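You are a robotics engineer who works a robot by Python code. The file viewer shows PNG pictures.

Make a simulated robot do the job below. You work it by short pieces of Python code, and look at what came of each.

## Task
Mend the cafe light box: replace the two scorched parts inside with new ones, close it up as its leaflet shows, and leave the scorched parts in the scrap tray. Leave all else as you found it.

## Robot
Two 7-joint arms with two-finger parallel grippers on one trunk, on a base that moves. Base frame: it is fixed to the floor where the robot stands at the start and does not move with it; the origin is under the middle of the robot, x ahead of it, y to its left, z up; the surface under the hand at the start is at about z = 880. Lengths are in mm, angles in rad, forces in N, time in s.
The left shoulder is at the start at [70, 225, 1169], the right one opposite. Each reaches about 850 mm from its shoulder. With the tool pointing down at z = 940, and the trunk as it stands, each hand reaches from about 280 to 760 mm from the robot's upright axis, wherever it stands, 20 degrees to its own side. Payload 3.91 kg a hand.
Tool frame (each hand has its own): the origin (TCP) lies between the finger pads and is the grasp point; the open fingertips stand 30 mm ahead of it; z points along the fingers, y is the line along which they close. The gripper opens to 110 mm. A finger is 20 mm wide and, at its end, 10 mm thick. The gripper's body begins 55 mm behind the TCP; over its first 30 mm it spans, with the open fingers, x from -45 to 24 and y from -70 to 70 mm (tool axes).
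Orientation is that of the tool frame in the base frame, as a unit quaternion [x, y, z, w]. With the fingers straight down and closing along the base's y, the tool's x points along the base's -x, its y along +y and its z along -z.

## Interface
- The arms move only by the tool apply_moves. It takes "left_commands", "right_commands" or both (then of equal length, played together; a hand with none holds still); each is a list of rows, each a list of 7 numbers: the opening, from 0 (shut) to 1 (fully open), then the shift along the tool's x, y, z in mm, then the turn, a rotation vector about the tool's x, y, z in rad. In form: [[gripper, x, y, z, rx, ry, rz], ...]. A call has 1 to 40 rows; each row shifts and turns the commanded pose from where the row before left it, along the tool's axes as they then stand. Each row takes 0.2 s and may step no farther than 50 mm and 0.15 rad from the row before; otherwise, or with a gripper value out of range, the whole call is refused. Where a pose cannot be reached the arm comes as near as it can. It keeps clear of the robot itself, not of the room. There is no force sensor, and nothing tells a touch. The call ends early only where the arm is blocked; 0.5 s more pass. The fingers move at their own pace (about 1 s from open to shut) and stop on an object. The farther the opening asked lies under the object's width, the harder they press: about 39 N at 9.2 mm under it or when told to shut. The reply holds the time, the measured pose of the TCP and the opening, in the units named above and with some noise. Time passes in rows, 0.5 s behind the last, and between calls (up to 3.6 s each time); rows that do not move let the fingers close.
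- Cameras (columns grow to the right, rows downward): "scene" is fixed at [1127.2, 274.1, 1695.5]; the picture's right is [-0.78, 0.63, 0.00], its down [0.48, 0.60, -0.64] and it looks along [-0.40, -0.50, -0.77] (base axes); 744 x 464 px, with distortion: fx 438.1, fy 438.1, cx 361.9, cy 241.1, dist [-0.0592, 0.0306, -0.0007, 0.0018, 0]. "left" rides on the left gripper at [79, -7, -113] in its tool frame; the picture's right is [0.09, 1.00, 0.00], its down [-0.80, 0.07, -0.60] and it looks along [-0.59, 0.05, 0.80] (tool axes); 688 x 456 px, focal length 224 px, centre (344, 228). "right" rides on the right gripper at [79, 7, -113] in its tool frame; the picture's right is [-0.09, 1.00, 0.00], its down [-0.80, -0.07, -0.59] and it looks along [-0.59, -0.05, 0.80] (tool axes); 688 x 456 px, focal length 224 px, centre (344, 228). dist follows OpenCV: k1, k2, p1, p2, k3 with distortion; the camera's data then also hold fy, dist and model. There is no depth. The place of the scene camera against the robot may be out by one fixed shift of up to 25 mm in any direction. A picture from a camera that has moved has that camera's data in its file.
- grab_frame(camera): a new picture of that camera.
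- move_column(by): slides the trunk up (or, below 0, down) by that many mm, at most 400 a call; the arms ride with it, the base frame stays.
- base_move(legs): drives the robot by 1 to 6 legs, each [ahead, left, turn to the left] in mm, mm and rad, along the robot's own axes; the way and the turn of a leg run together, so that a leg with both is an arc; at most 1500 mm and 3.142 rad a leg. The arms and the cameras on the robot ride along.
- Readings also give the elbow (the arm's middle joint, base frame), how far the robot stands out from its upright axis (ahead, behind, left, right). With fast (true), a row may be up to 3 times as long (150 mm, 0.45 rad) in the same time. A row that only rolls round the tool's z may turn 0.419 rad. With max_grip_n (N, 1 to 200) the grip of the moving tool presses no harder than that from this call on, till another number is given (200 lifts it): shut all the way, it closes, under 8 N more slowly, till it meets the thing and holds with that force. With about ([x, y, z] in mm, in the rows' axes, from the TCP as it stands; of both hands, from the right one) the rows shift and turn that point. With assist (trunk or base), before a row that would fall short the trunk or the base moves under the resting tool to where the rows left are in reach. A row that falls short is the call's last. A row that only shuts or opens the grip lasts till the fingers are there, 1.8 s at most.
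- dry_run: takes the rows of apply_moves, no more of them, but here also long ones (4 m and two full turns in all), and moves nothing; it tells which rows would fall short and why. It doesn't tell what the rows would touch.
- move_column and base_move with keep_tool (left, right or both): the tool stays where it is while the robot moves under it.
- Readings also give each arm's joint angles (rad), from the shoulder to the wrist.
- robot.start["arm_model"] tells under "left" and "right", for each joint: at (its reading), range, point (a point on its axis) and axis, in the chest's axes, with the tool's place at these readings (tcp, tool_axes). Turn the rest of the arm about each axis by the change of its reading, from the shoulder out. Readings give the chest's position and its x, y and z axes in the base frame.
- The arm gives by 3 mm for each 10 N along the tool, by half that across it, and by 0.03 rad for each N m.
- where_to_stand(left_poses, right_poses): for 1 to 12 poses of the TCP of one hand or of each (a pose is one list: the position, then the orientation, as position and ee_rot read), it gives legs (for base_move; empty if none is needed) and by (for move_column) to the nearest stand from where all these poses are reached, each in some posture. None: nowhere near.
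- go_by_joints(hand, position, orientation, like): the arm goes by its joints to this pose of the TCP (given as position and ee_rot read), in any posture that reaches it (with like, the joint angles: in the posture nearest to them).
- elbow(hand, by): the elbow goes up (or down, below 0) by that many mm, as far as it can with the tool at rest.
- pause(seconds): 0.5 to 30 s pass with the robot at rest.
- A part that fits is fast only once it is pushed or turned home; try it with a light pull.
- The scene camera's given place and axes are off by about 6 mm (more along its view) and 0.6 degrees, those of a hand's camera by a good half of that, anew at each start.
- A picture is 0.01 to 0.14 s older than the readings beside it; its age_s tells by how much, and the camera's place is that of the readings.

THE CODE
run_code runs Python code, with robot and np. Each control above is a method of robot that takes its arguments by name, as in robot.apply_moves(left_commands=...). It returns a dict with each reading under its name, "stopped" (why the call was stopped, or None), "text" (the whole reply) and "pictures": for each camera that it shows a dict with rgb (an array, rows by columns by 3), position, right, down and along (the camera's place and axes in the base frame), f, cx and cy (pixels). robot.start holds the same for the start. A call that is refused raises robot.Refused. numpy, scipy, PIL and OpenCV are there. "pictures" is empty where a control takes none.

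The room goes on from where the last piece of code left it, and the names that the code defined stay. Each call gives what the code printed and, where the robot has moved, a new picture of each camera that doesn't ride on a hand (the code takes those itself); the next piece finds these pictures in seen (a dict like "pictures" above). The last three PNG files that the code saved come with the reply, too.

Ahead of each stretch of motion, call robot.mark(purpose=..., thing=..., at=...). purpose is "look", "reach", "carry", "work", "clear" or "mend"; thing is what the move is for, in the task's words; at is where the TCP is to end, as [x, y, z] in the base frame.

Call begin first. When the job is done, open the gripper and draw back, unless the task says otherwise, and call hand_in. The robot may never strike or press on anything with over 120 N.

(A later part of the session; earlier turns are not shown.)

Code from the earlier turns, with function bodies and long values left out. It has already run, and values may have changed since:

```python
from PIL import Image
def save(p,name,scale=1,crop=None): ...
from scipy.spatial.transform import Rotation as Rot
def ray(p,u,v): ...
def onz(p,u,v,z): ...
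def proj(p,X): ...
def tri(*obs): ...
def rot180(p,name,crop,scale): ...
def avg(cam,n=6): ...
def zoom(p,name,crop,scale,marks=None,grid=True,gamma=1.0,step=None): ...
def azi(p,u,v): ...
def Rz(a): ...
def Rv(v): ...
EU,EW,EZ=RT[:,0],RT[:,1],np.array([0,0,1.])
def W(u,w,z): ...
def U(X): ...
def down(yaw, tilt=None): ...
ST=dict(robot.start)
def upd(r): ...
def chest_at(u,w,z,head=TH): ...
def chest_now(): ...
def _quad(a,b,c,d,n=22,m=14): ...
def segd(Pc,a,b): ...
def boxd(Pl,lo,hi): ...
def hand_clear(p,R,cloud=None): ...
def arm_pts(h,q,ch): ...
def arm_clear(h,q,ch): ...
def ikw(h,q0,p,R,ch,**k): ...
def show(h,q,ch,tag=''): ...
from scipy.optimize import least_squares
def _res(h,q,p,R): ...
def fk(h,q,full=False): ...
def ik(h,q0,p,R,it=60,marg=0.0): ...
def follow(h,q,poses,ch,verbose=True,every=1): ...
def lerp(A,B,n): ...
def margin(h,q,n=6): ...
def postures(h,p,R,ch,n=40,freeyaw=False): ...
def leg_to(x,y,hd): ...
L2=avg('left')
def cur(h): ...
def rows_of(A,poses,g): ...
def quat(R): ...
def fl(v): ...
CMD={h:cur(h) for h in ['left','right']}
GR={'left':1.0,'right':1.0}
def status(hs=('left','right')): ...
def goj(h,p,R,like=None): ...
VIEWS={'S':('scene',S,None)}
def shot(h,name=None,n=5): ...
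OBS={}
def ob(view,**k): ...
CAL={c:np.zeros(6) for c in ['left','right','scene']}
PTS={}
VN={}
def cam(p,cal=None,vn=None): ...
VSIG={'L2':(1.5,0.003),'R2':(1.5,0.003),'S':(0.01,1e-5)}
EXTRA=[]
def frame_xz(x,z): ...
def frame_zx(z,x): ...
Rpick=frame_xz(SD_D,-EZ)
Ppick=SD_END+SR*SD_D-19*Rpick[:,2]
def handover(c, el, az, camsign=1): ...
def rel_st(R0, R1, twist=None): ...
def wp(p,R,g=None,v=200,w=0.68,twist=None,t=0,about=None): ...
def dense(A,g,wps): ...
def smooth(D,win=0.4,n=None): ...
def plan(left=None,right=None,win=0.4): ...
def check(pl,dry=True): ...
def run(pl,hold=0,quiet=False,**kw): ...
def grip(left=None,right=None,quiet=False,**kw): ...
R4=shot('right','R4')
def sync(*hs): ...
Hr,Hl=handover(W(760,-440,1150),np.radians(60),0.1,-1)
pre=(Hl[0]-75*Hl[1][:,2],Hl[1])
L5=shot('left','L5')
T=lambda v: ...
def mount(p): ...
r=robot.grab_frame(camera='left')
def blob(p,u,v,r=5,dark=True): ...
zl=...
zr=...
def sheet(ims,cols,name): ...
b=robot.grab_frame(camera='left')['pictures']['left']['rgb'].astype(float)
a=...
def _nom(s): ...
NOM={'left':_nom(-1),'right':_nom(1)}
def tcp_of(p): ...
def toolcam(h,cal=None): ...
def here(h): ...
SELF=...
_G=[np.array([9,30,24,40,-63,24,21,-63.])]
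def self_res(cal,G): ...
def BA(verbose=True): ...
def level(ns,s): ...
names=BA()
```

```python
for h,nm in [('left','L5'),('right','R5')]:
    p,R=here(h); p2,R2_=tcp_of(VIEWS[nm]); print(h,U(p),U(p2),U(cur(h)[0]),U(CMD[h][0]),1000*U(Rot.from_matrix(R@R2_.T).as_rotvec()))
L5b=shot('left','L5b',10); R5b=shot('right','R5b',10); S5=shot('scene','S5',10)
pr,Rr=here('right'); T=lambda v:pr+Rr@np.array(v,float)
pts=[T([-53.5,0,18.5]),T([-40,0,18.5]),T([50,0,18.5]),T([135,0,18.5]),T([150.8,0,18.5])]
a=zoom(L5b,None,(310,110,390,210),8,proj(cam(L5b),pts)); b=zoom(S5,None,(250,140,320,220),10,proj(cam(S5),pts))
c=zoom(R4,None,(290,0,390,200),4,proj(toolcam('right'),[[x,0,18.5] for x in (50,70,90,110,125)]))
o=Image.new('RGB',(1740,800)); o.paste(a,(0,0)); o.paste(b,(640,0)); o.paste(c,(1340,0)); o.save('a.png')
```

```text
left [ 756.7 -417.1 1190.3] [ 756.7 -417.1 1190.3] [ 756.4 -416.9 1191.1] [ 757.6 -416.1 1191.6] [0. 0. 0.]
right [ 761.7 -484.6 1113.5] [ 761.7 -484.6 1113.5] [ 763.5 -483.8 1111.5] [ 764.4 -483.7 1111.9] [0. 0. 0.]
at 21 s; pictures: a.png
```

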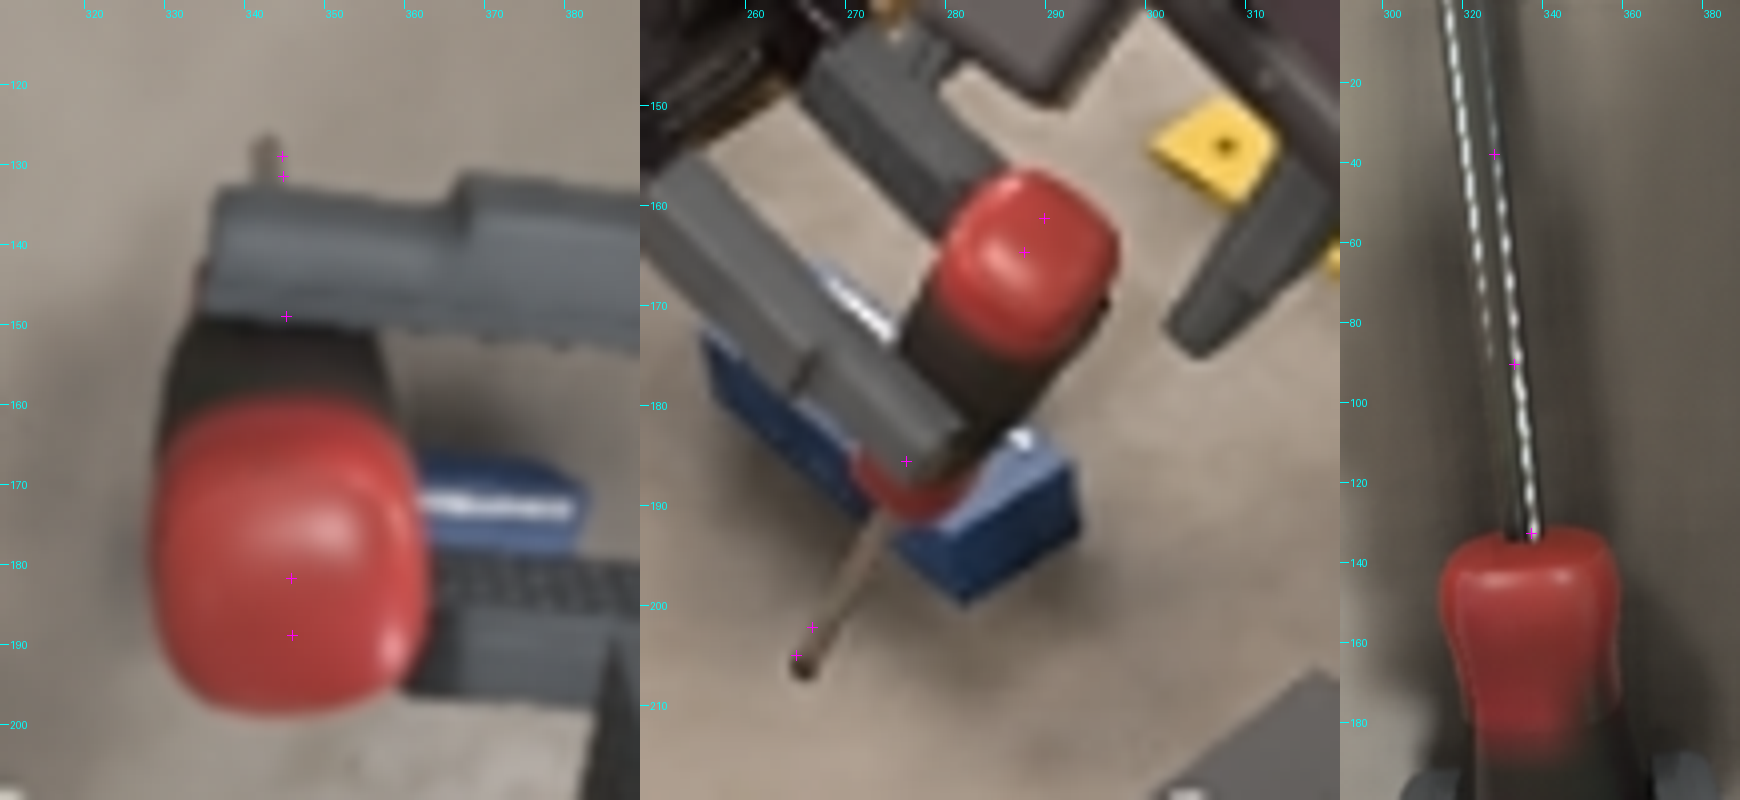

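```python
def sync(*hs):
    for h in hs or ('left','right'): CMD[h]=here(h)
def status(hs=('left','right')):
    ch=chest_now()
    for h in hs:
        p,R=here(h); q=ST[h+'_joint angles']
        print(h,'at',U(p),'off',U(p-CMD[h][0]),'rot',1000*U(Rot.from_matrix(R@CMD[h][1].T).as_rotvec()),'read',U(cur(h)[0]-p),'gap',ST[h+'_finger_gap'],'q',' '.join(f'{x:.2f}' for x in q),'clear',np.round(arm_clear(h,q,ch)))
sync()
pr,Rr=CMD['right']
tp=tri((cam(L5b),342.6,127),(cam(S5),265.8,206.7)); print('tip in right',Rr.T@(tp[0]-pr),tp[1])
cp=tri((cam(L5b),345.3,179),(cam(S5),288.3,165.8)); print('cap in right',Rr.T@(cp[0]-pr),cp[1])
Rl=frame_zx(Rr@np.array([1,-0.018,0.012]),-Rr[:,1]); pl_=pr+Rr@np.array([-26.5,0.5,19.2])
pl=plan(left=[wp(pl_-35*Rl[:,2],Rl,v=100),wp(pl_,Rl,v=70)]); check(pl)
robot.mark(purpose='reach',thing='screwdriver handle',at=fl(pl_))
run(pl); status(('right',))
L6=shot('left','L6'); S6=shot('scene','S6'); R6=shot('right','R6')
sheet([zoom(L6,None,(270,100,420,270),5),zoom(S6,None,(230,120,330,220),8)],2,'a.png')
```

```text
tip in right [148.5  -3.   22.4] [0.2, 0.2]
cap in right [-40.4  -2.   19.9] [0.9, 0.9]
left n=7 err [0. 0.] minclear [149.3 155.4]  2.25  0.64 -2.22  2.12 -0.61  0.20  0.31 elbow [ 685.  -64. 1464.] clear arm 149 hand 155
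every row is in reach
left at [ 756.9 -453.8 1127.8] off [-1.6  1.1  0.9] rot [-0.4  1.  -0.7] read [ 0.2  1.  -0.2] gap 57.1 q 2.25 0.65 -2.22 2.12 -0.62 0.21 0.30 clear [150. 156.]
right at [ 761.5 -484.5 1113.4] off [-0.2  0.  -0.1] rot [-0.1  0.2  0.2] read [ 1.8  0.9 -2. ] gap 32.3 q 1.47 0.72 -1.61 1.66 -0.77 0.75 0.84 clear [186. 162.]
at 22 s; pictures: scene, a.png
```

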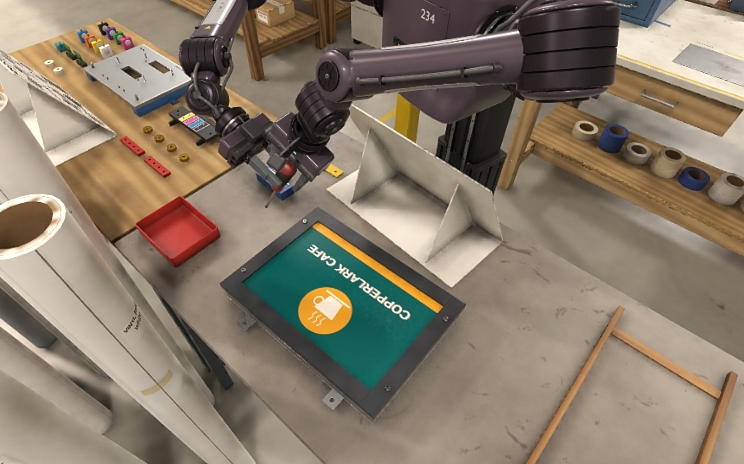

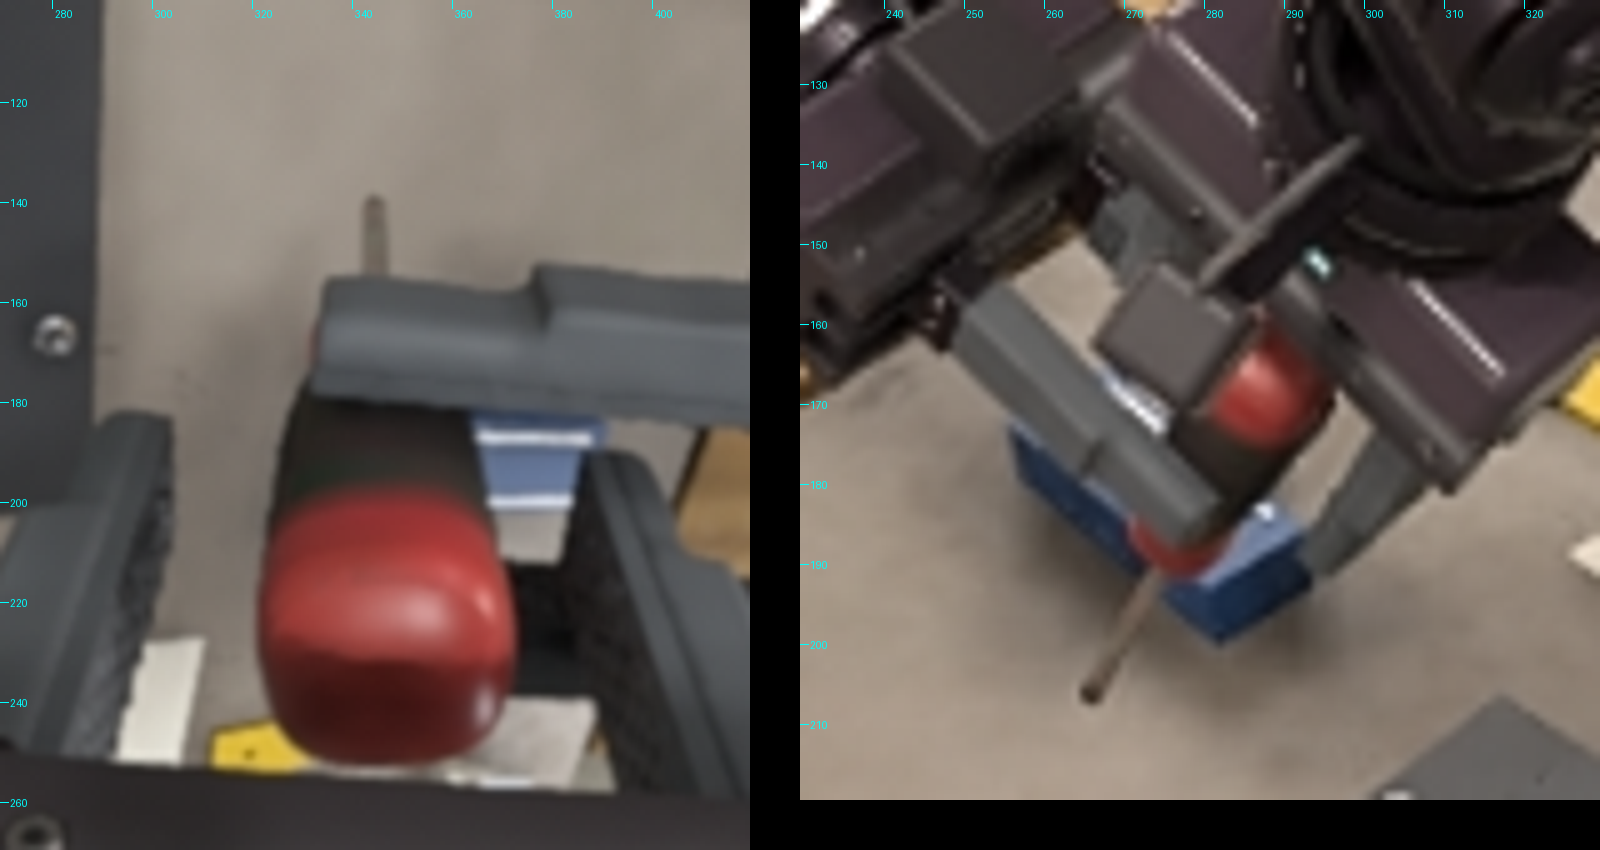

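```python
pL,RL=here('left'); pr,Rr=here('right')
tp=tri((cam(L6),344.4,139.5),(cam(S6),265.8,206.7),(cam(L5b),342.6,127)); print('tip in left',RL.T@(tp[0]-pL),tp[1])
print('cap in left',RL.T@(cp[0]-pL))
for v in ([-40,0.8,19.2],[0,0,19.5],[150,-2.7,21.3]): print('model',RL.T@(pr+Rr@np.array(v)-pL))
tc=toolcam('left'); print(proj(tc,[[0,0,176],[0,0,-14],[0,0,-27]]))
print(proj(tc,[[16,0,-14],[-16,0,-20],[0,15,-12],[0,-15,-12]]))
```

```text
tip in left [  1.2   0.  178.2] [0.8, 0.4, 0.6]
cap in left [  4.1  -0.2 -12.5]
model [  1.1   0.4 -12. ]
model [ 1.3  0.6 28. ]
model [  1.4   0.5 178. ]
[[343.7 140.7]
 [344.1 235.2]
 [344.1 250.7]]
[[346.9 211.2]
 [341.6 262.9]
 [370.  234.9]
 [317.8 231.1]]
at 22 s; pictures: none, as the robot has not moved
```

```python
upd(robot.apply_moves(left_commands=[[0.4,1.5,0.2,0,0,0,0],[0,0,0,0,0,0,0]])); GR['left']=0
sync(); status()
HOV=dict(left=here('left'),right=here('right'),ql=ST['left_joint angles'],qr=ST['right_joint angles'])
L7=shot('left','L7'); zoom(L7,'a.png',(270,100,420,270),5)
```

```text
left at [ 758.8 -453.4 1127.7] off [0. 0. 0.] rot [0. 0. 0.] read [ 1.7 -0.7  1.9] gap 28.8 q 2.25 0.65 -2.22 2.11 -0.62 0.21 0.29 clear [150. 159.]
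right at [ 761.9 -484.7 1113.2] off [0. 0. 0.] rot [0. 0. 0.] read [ 1.8  0.8 -2.1] gap 32.3 q 1.47 0.72 -1.61 1.66 -0.77 0.75 0.84 clear [186. 162.]
at 23 s; pictures: scene, a.png
```

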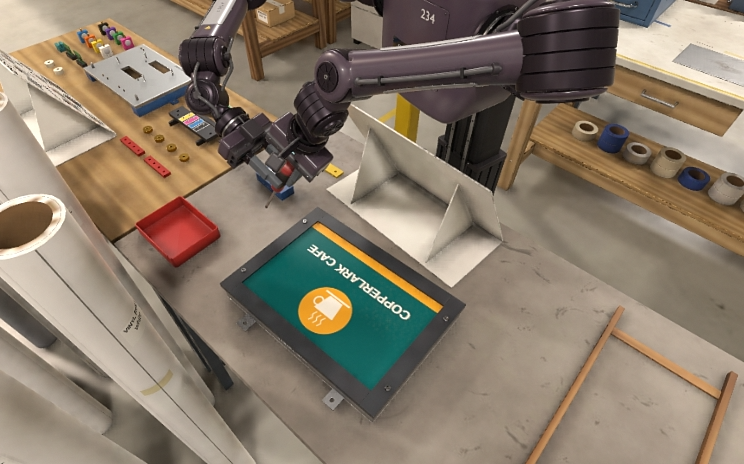

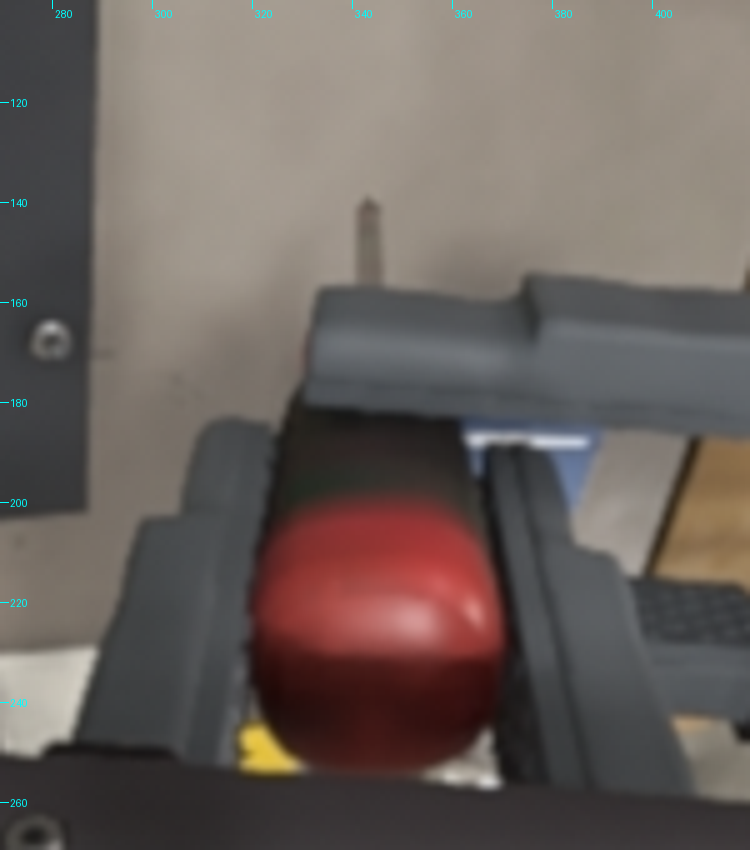

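```python
TIP=np.array([0.,0,178])
def view_pose(h,target,az,dist,dz,tilt):
    # camera below the tool; az: level direction in which it looks (table axes)
    f=Rz(az)@EW; z=np.cos(tilt)*f-np.sin(tilt)*EZ; x=-np.sin(tilt)*f-np.cos(tilt)*EZ; R=frame_zx(z,x)
    c=np.array(target)-dist*f+dz*EZ; return c-R@NOM[h][0],R
def yaw_for_j7(h,p,j7,q0=None,ch=None):
    ch=ch or chest_now(); q=np.array(ST[h+'_joint angles'] if q0 is None else q0,float)
    Rn=arm_pts(h,q,ch)[2]; pn=arm_pts(h,q,ch)[1]; sw,_=rel_st(Rn,down(0)); R=Rv(sw)@Rn
    for pp,RR in lerp((pn,Rn),(p,R),8): q,e1,e2=ikw(h,q,pp,RR,ch)
    tw=(q[6]-j7)*(1 if h=='left' else -1)
    return R@Rz(tw),tw
snr=PTS['snr']
V=view_pose('right',snr,0.0,190,70,np.radians(42)); print(U(V[0]))
Pl=snr+[0,0,16+178]; Rl,tw=yaw_for_j7('left',Pl,-2.75); print(tw,U(Rl[:,0]))
pr,Rr=CMD['right']
pl=plan(right=[wp(pr,Rr,g=0.7,t=0.6),wp(pr-75*Rr[:,2],Rr,v=130),wp(*V,g=1,v=80,w=0.3,t=3.6)],
        left=[wp(*CMD['left'],t=1.2),wp(Pl,Rl,twist=tw,about=TIP,w=0.72)]); check(pl)
print([U(p+R@TIP).round() for p,R in pl['left'][0][::4]]); print([U(p).round() for p,R in pl['right'][0][::4]])
robot.mark(purpose='carry',thing='screwdriver to the first screw',at=fl(Pl))
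r=run(pl); print([l for l in r['text'].split('\n') if 'allow' in l])
L8=shot('left','L8',10); R8=shot('right','R8',10); save(R8,'a.png',2)
u,v=proj(cam(R8),snr).astype(int); a=zoom(R8,None,(u-30,v-25,u+30,v+55),10,[proj(cam(R8),snr)])
u,v=proj(cam(L8),snr).astype(int); b=zoom(L8,None,(u-30,v-25,u+30,v+55),10,[proj(cam(L8),snr)]); sheet([a,b],2,'b.png')
```

```text
[ 729.1 -522.9  991.3]
3.233375798203763 [-1. -0. -0.]
left n=31 err [0. 0.] minclear [150.2 110.4]  2.63 -0.08 -2.48  1.95 -0.33  0.71 -2.47 elbow [ 592. -249. 1571.] clear arm 150 hand 110
right n=31 err [0.1 0. ] minclear [176.2 107.3]  1.37  0.80 -1.76  1.73 -0.73  0.47  0.73 elbow [ 489. -858. 1272.] clear arm 176 hand 107
every row is in reach
[array([ 769., -540.,  973.]), array([ 769., -540.,  973.]), array([ 765., -534.,  971.]), array([ 757., -522.,  968.]), array([ 749., -510.,  965.]), array([ 740., -497.,  961.]), array([ 732., -485.,  958.]), array([ 724., -473.,  955.])]
[array([ 762., -485., 1113.]), array([ 763., -493., 1118.]), array([ 766., -548., 1144.]), array([ 759., -544., 1115.]), array([ 752., -539., 1086.]), array([ 745., -534., 1057.]), array([ 738., -529., 1027.]), array([ 731., -524.,  998.])]
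left at [ 723.7 -469.1 1132.7] off [1.6 0.6 0.6] rot [4.9 0.1 3.4] read [-0.7 -1.2  0.7] gap 28.8 q 2.50 0.05 -2.33 1.92 -0.64 0.67 -2.62 clear [149. 113.]
right at [ 728.9 -523.7  991.4] off [-0.3 -0.8  0.1] rot [-0.3 -2.8  7.5] read [ 2.4 -0.7 -1.6] gap 109.9 q 1.40 0.79 -1.79 1.72 -0.72 0.49 0.73 clear [178. 110.]
["left joints allow a turn about the tool's z of: [0.524, -5.934]", "right joints allow a turn about the tool's z of: [2.443, -4.014]"]
at 31 s; pictures: scene, a.png, b.png
```

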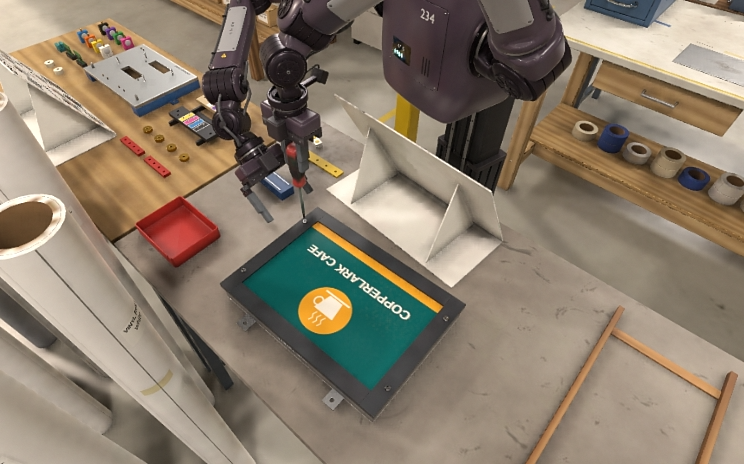

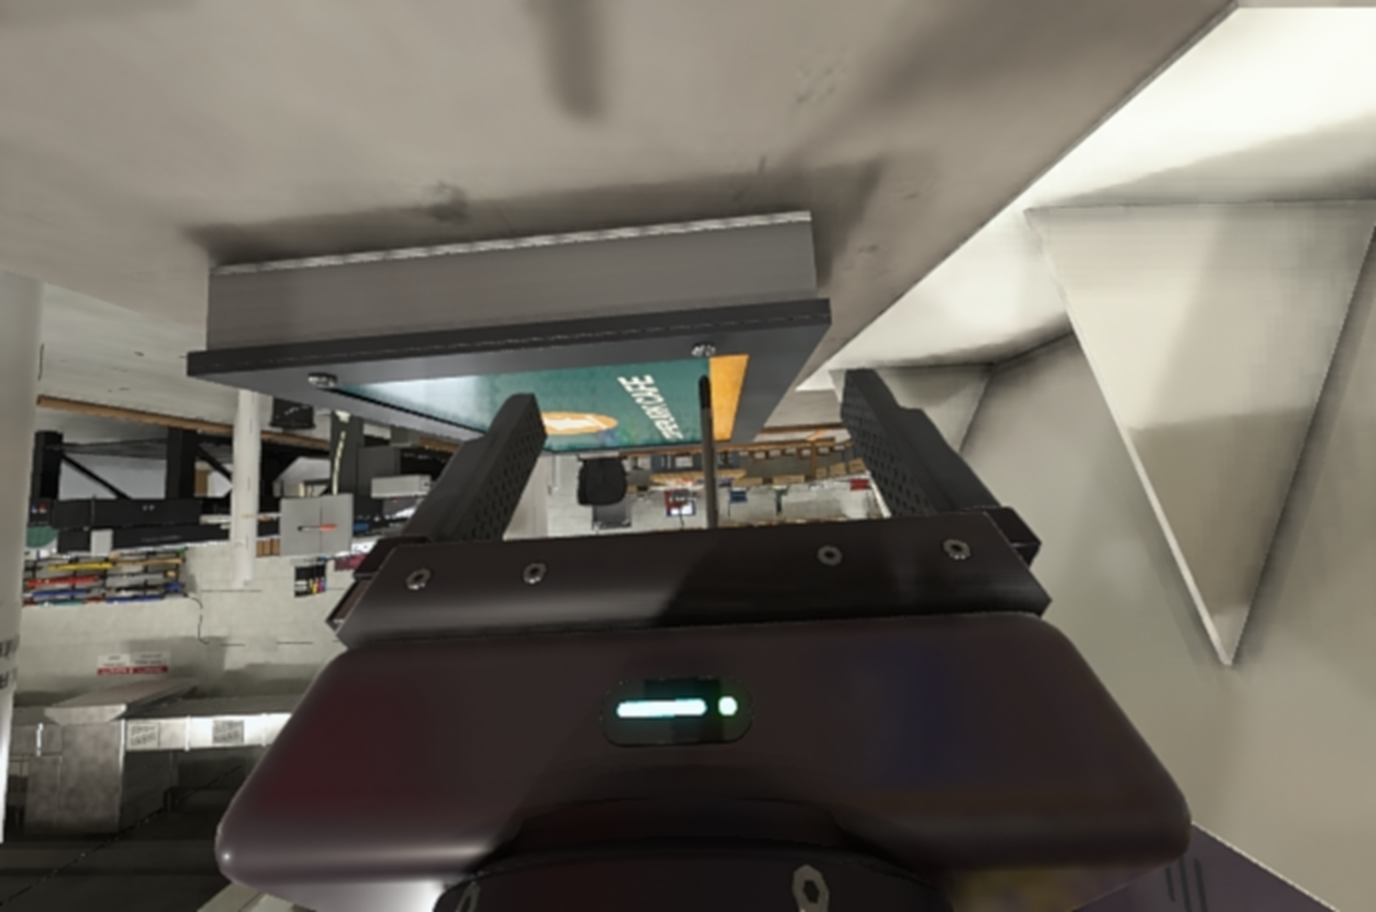

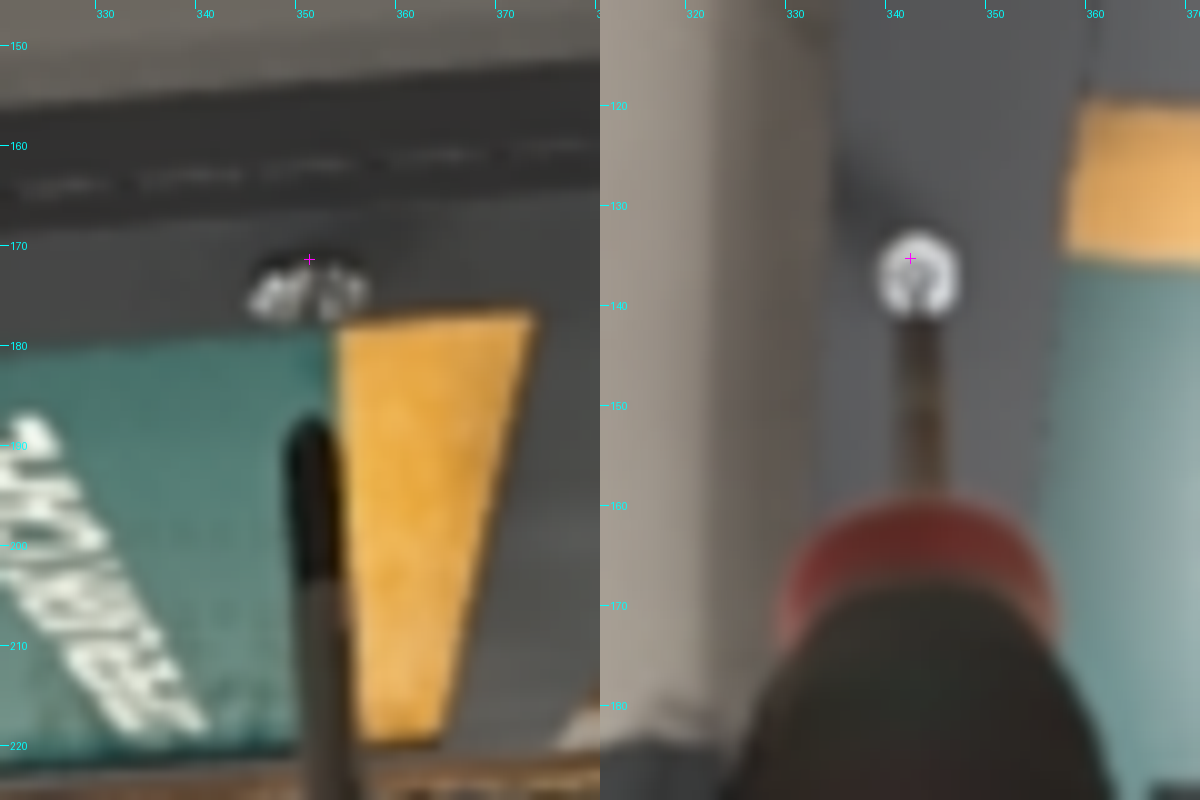

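```python
S8=shot('scene','S8',10)
sheet([zoom(R8,None,(80,120,180,210),7,gamma=0.7),zoom(R8,None,(330,90,430,180),7,gamma=0.7)],2,'a.png')
save(L8,'b.png',2)
zoom(S8,'c.png',(285,195,325,235),16)
```

```text
at 31 s; pictures: a.png, b.png, c.png
```

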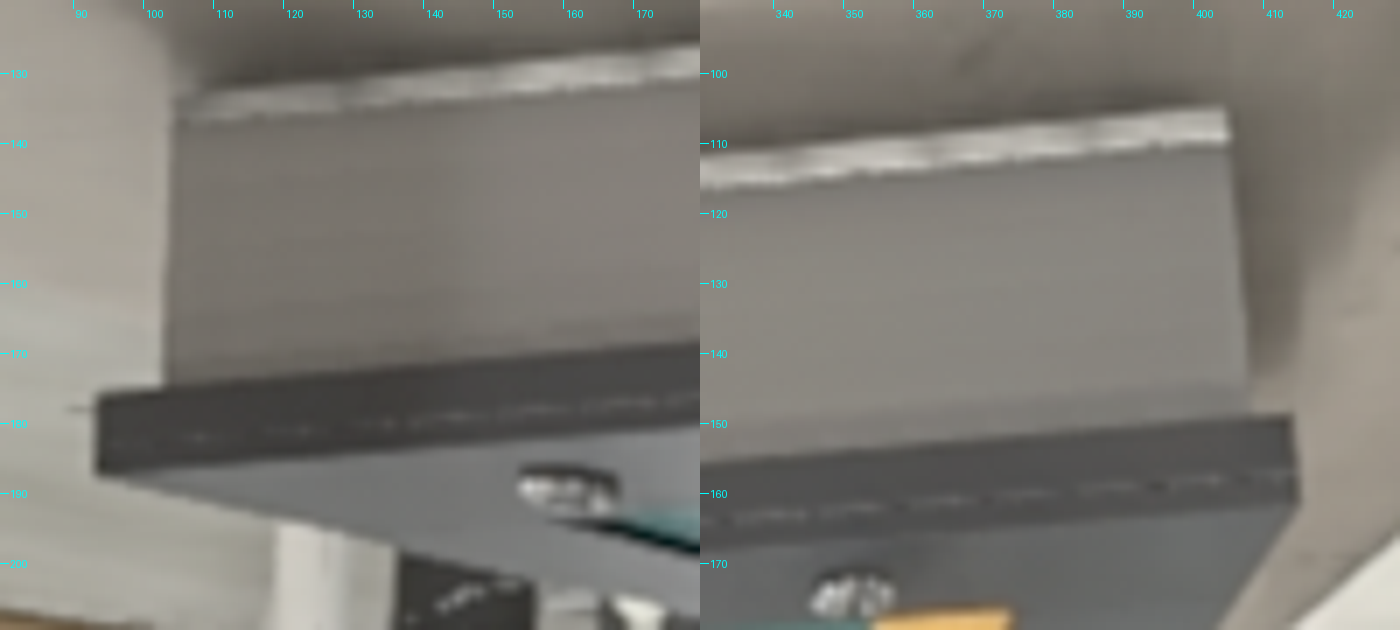

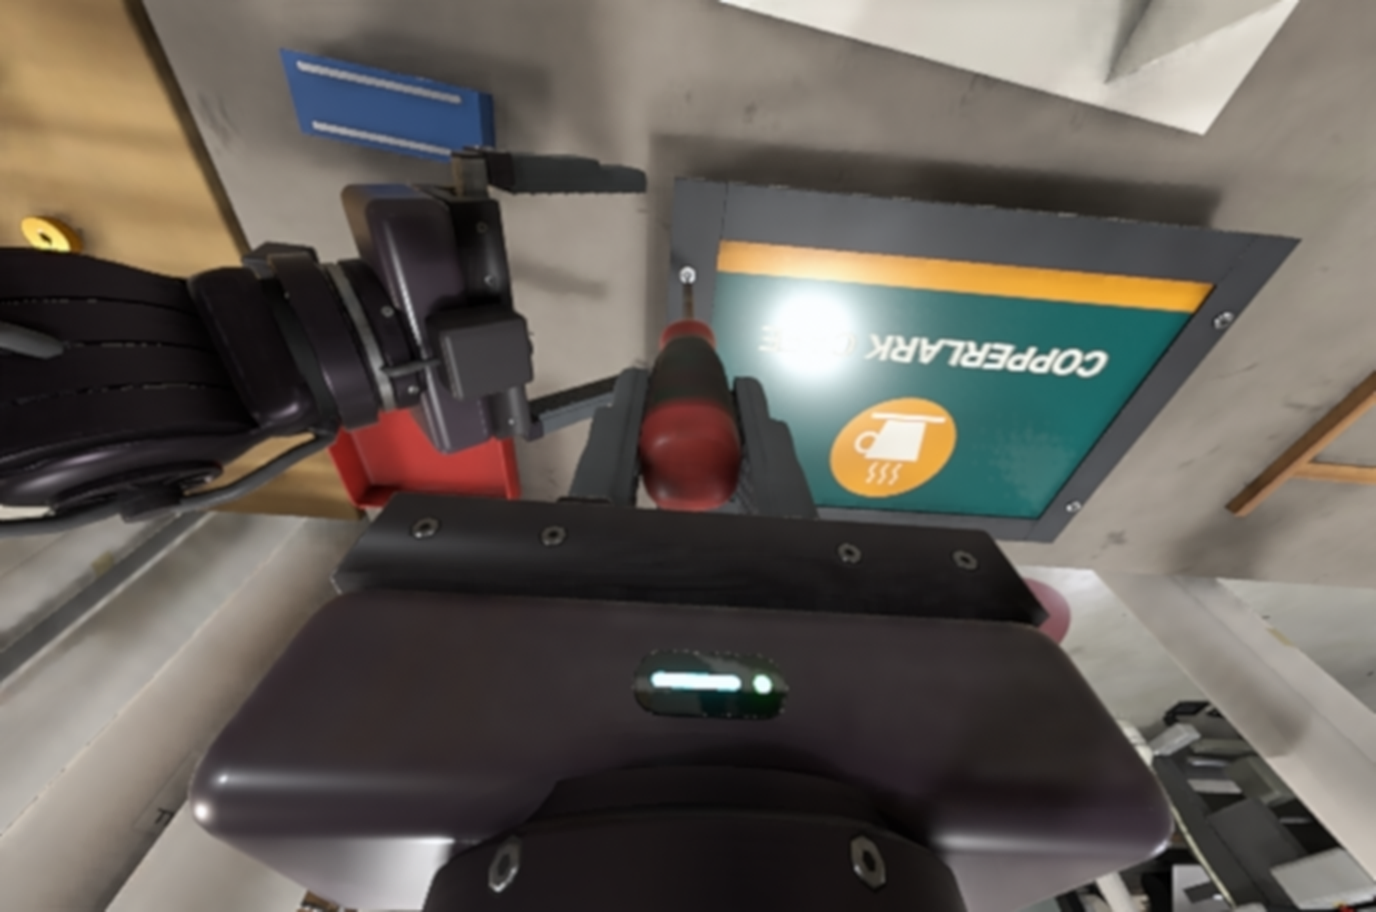

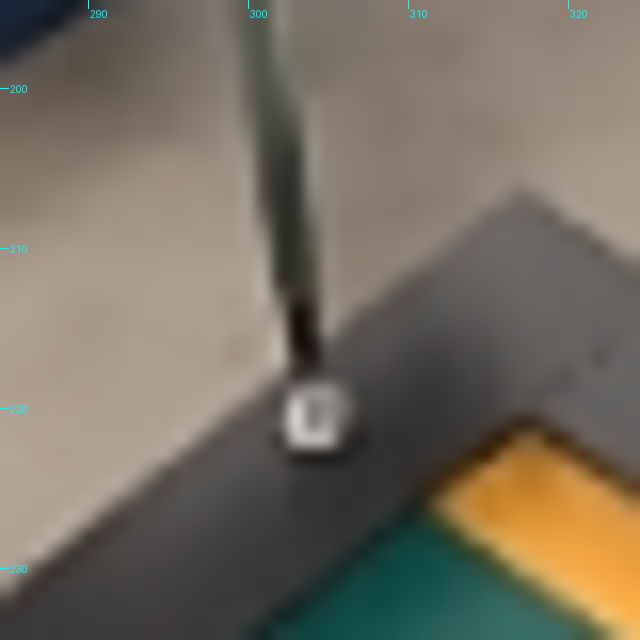

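```python
ob('R8',snr=(351.2,174.6),sfr=(160.3,189.6),cfr=(92.8,187.2),cnr=(415.2,161.5),tip8=(351.6,186.8))
ob('L8',snr=(343.3,136.9),snl=(611.8,159.8),sfl=(537.5,253),cnr=(338,88.3),cnl=(650.3,119),cfl=(526.5,270.5),dnr=(148.5,32.5),dnl=(230.3,49.5),dfr=(156.3,62.3),stL=(602,67),tip8=(343.3,139.8))
ob('S8',tip8=(303.6,218.3),snr=(304.2,220.4)); VSIG['S8']=(0.01,1e-5)
ob('L7',snr=(279.6,167.4))
names=BA()
for n in ['snr','sfr','snl','sfl','cnr','cfr','cnl','cfl','tip8']: print(n,U(PTS[n]))
pL,RL=tcp_of(L8); print('tip in tool',RL.T@(PTS['tip8']-pL))
print('rack far end',U(tri((cam(L8),620.5,257.5),(cam(L2,None,VN['L2']),626,118))[0]),U(onz(cam(L8),620.5,257.5,896)),U(onz(cam(L8),614.5,254.5,880)))
```

```text
left [-0.4  1.7 -1.4  1.5  2.8 -0.7] sd [0.3 0.7 0.6 1.5 1.3 1. ]
right [-1.1 -1.8 -1.6 -2.6  4.  -3. ] sd [0.2 0.7 0.6 2.2 1.2 1.1]
scene [  8.5  -4.4  27.7  -9.4  -1.1 -10.9] sd [2.8 2.5 2.2 2.3 2.7 2.1]
self [  9.5  28.5  25.4  43.2 -66.   25.4  23.7 -66. ] 2.2
L0 rms 0.27 [-0.1  0.2 -0.  -0.8 -0.3 -0.1] []
L2 rms 0.16 [-0.2  0.2 -1.9  0.9 -0.3 -0.3] []
L5 rms 0.24 [ 0.1  0.3 -0.  -0.9  0.9 -0.2] []
L7 rms 0.13 [-0.   0.1  0.  -0.1 -0.1 -0.1] []
L8 rms 0.24 [-0.2 -0.1 -1.7  1.2 -0.4  0.5] []
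R0 rms 0.15 [ 0.2 -0.1  0.1  0.3  1.1  0.3] []
R2 rms 0.20 [ 1.  -0.   0.1  0.7  0.7  1.8] []
R3 rms 0.18 [-0.3  0.   0.4 -0.3 -0.7 -0.5] []
R4 rms 0.18 [-0.2  0.2  0.1 -0.2 -0.2  0.1] []
R8 rms 0.18 [ 0.  -0.6 -0.1  0.7  0.1  0.2] []
S rms 0.27 [ 0.  0.  0. -0.  0. -0.] []
S8 rms 0.35 [-0. -0. -0.  0. -0.  0.] []
snr [ 722.4 -469.1  940.4]
sfr [ 900.8 -466.7  940.4]
snl [717.  -88.5 940.1]
sfl [895.5 -85.9 940.3]
cnr [ 669.  -481.   937.2]
cfr [ 953.9 -477.2  936.7]
cnl [663.9 -76.  935.4]
cfl [948.8 -71.1 935.5]
tip8 [ 722.9 -468.9  951.3]
tip in tool [  0.8  -0.6 181.4]
rack far end [929.2 164.4 894.5] [928.2 161.3 896. ] [933.6 168.8 880. ]
at 31 s; pictures: none, as the robot has not moved
```

```python
sync('left'); pL,RL=CMD['left']
robot.mark(purpose='work',thing='undo the near right screw',at=fl(pL+[0,0,-15]))
tgt=pL+(PTS['snr']-PTS['tip8'])+[0,0,-4]
pl=plan(left=[wp(tgt,RL,v=25)]); run(pl)
def peek(target,name='a.png',extra=()):
    L=shot('left',None,6); R=shot('right',None,6); Sx=shot('scene',None,6); ims=[]
    for p,r,s in [(R,20,12),(L,20,12),(Sx,12,20)]:
        u,v=proj(cam(p),target); u,v=int(u),int(v); ims.append(zoom(p,None,(u-r,v-r,u+r,v+r),s,step=5))
    if name: sheet(list(extra)+ims,3,name)
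    return ims
im0=peek(PTS['snr'])
```

```text
left at [ 722.4 -470.1 1120.9] off [-0.7 -0.8  3.1] rot [ 2.  -0.8  0.7] read [ 0.4 -0.2  1.2] gap 28.8 q 2.47 0.04 -2.33 1.92 -0.64 0.64 -2.62 clear [151. 105.]
at 32 s; pictures: scene, a.png
```

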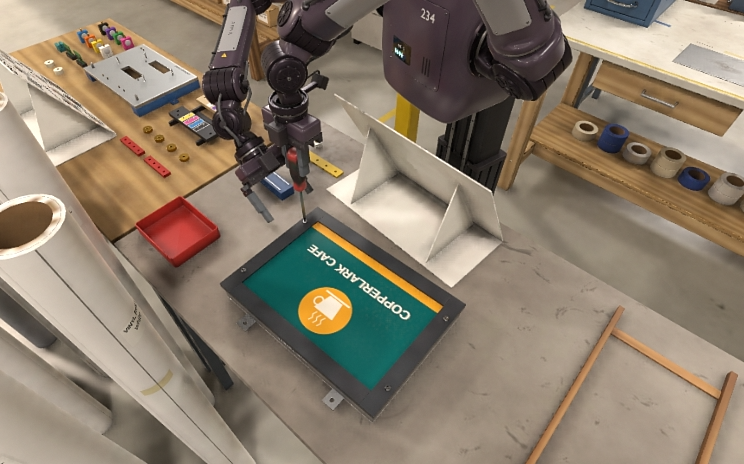

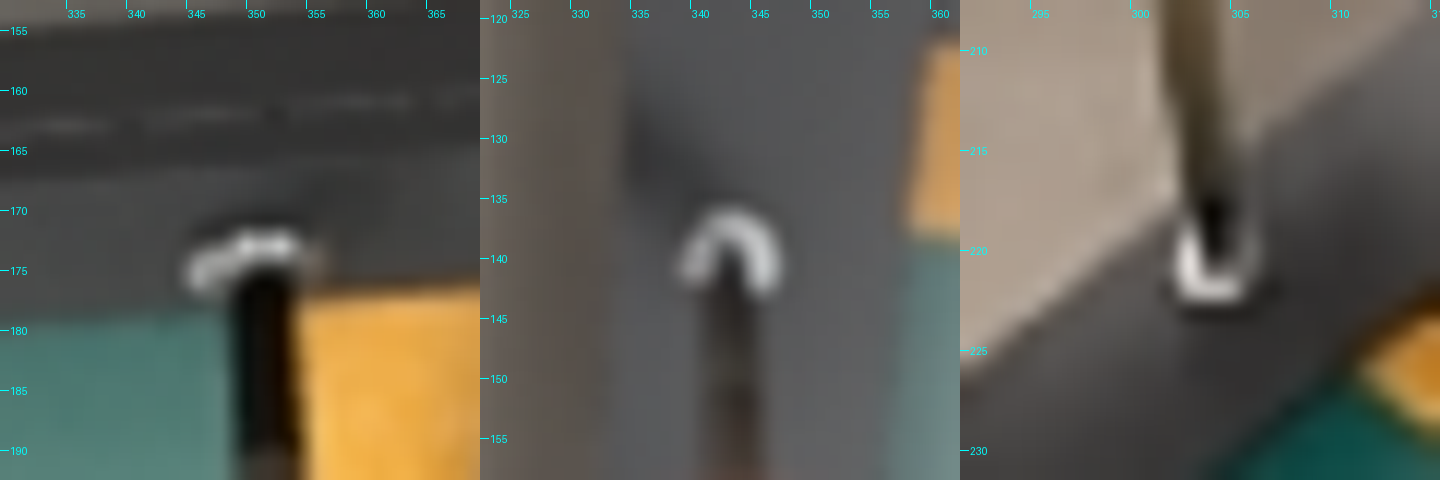

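```python
def roll_rows(a,g=0,mx=0.41,dz=0.0):
    n=int(np.ceil((abs(a)+mx*0.8)/mx)); w=np.ones(n)
    if n>2: w[0]=w[-1]=0.6
    w/=w.sum(); return [[g,0,0,float(dz*x),0,0,float(a*x)] for x in w]
def raw(h,rows,quiet=False,**kw):
    r=upd(robot.apply_moves(**{h+'_commands':rows},**kw)); p,R=CMD[h]
    for row in rows: p=p+R@np.array(row[1:4]); R=R@Rv(row[4:7])
    CMD[h]=(p,R); GR[h]=rows[-1][0]
    if r.get('stopped'): print(r['text']); raise RuntimeError('stopped')
    if not quiet: status((h,))
    return r
r=raw('left',roll_rows(-2.6))
im1=peek(PTS['snr'],extra=im0)
```

```text
left at [ 722.6 -469.2 1119.8] off [-0.6  0.2  2. ] rot [-4.1  2.6 -1.4] read [ 0.7 -0.8  1.8] gap 28.8 q 2.16 0.23 -2.00 1.86 -1.14 0.47 -0.23 clear [151. 123.]
at 34 s; pictures: scene, a.png
```

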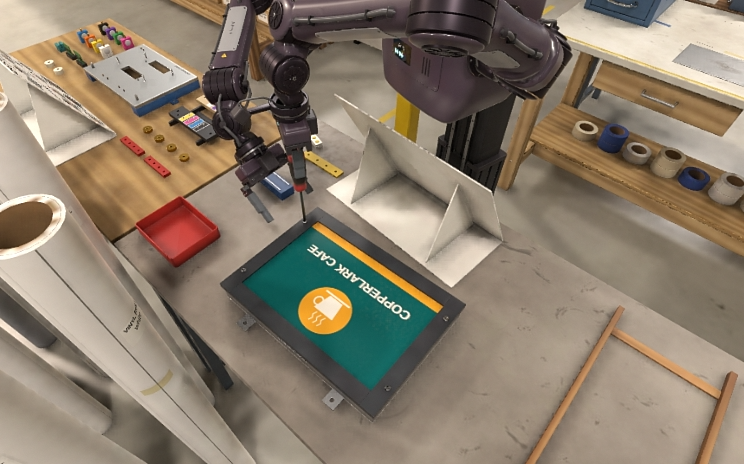

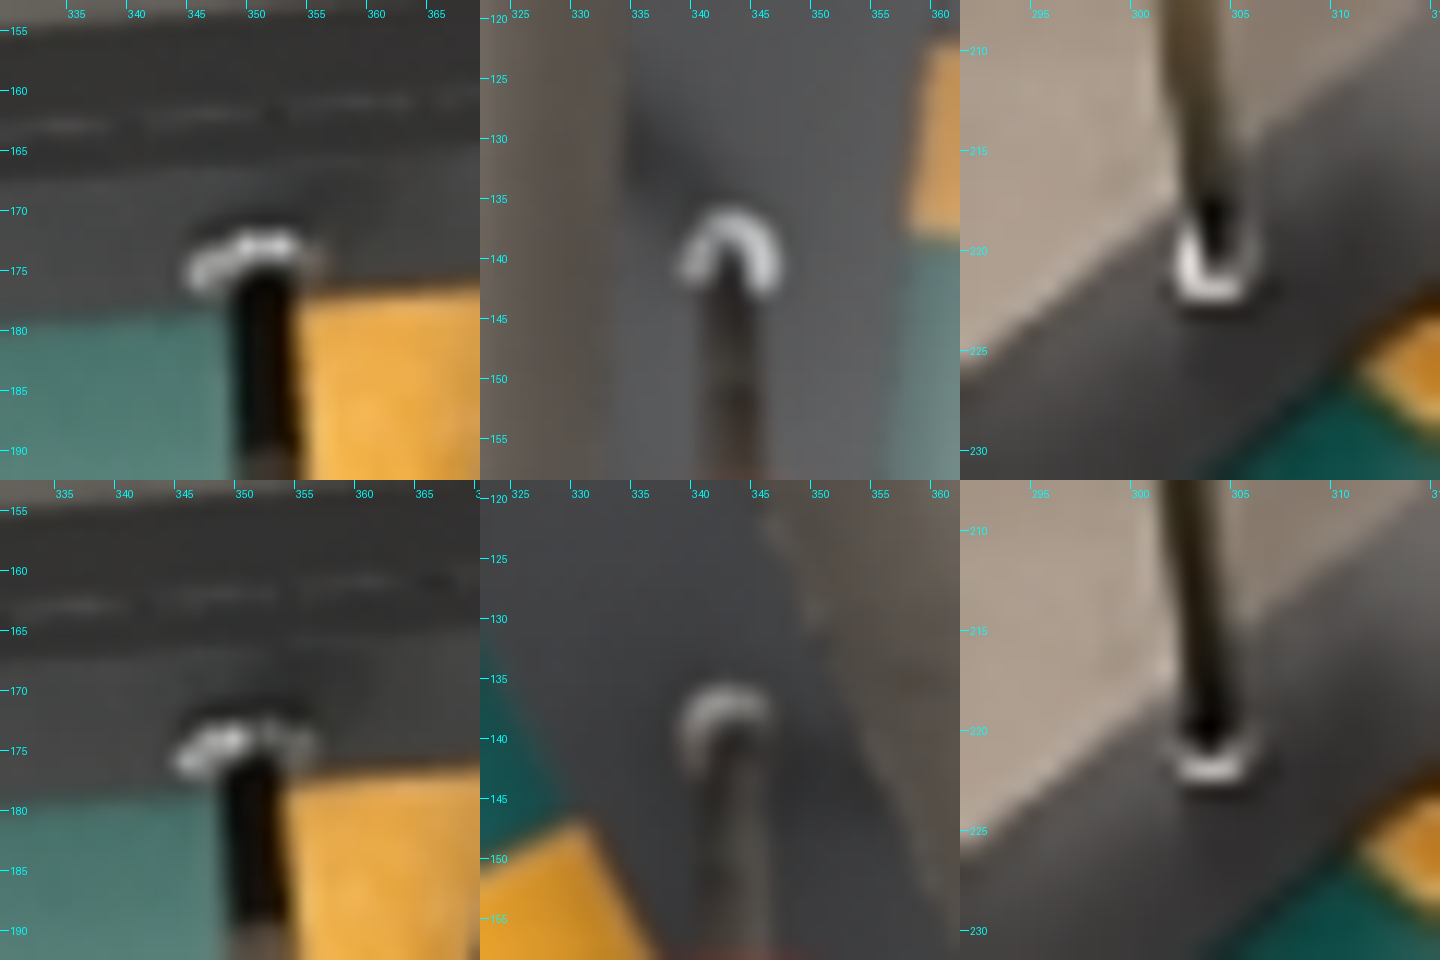

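```python
print([l for l in r['text'].split('\n') if 'allow' in l])
print(robot.dry_run(left_commands=roll_rows(-3.1))['text'])
r=raw('left',roll_rows(-3.1)); print([l for l in r['text'].split('\n') if 'allow' in l])
im2=peek(PTS['snr'],extra=im1)
```

```text
["left joints allow a turn about the tool's z of: [3.142, -3.316]"]
every row is in reach
left at [ 722.6 -469.8 1120.7] off [-0.6 -0.4  2.8] rot [-0.7 -0.5  0.1] read [ 0.6 -0.1  1.4] gap 28.8 q 2.04 0.26 -1.86 1.83 -1.30 0.39 2.81 clear [147. 107.]
["left joints allow a turn about the tool's z of: [6.283, -0.175]"]
at 36 s; pictures: scene, a.png
```

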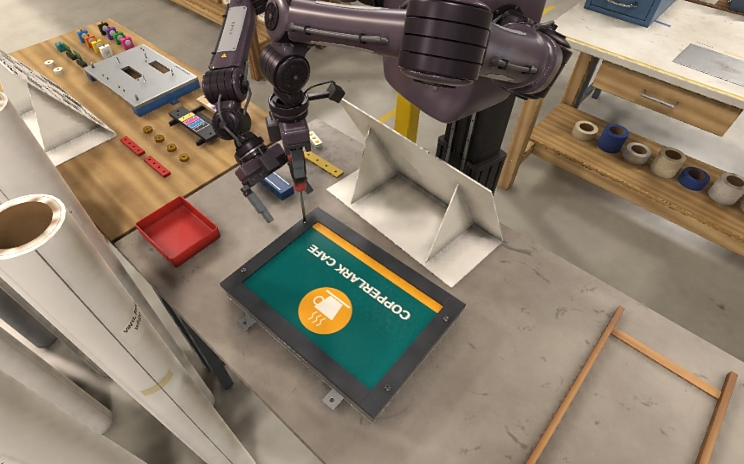

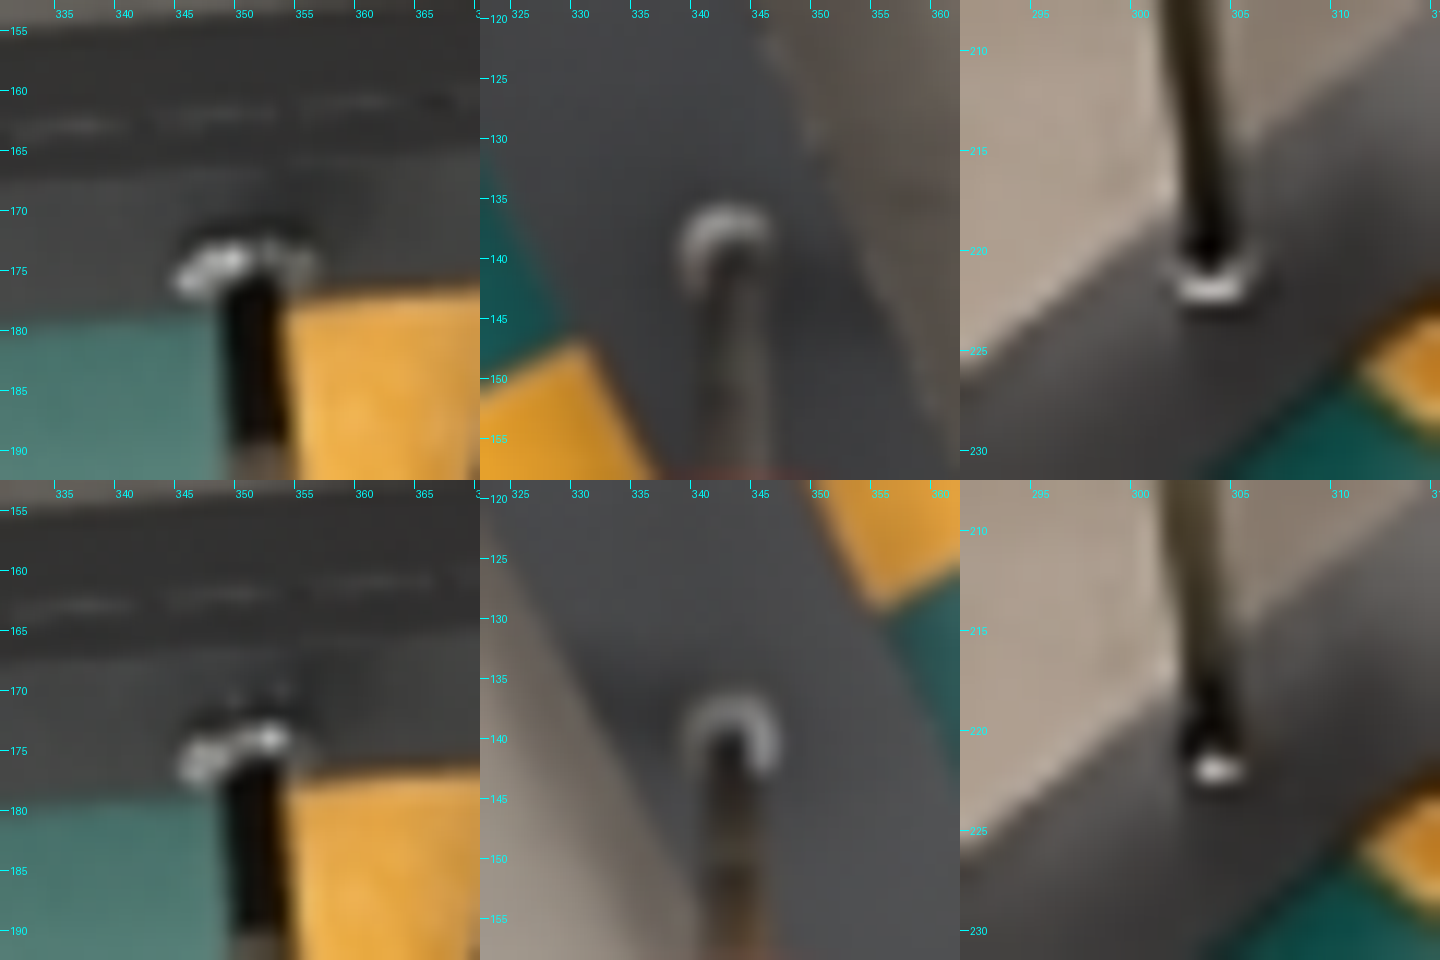

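```python
lift=[[0,0,0,-5,0,0,0],[0,0,0,-6,0,0,0]]
print(robot.dry_run(left_commands=lift+roll_rows(2*np.pi))['text'])
r=raw('left',lift+roll_rows(1.5*np.pi)); print([l for l in r['text'].split('\n') if 'allow' in l])
im3=peek(PTS['snr'],extra=im2)
```

```text
every row is in reach
left at [ 722.8 -471.2 1128.5] off [-0.4 -1.8 -0.4] rot [-4.1 -5.3 -1.5] read [-0.1 -0.7  1.2] gap 28.8 q 2.50 0.05 -2.33 1.93 -0.63 0.65 -1.62 clear [151. 114.]
["left joints allow a turn about the tool's z of: [1.571, -4.887]"]
at 40 s; pictures: scene, a.png
```

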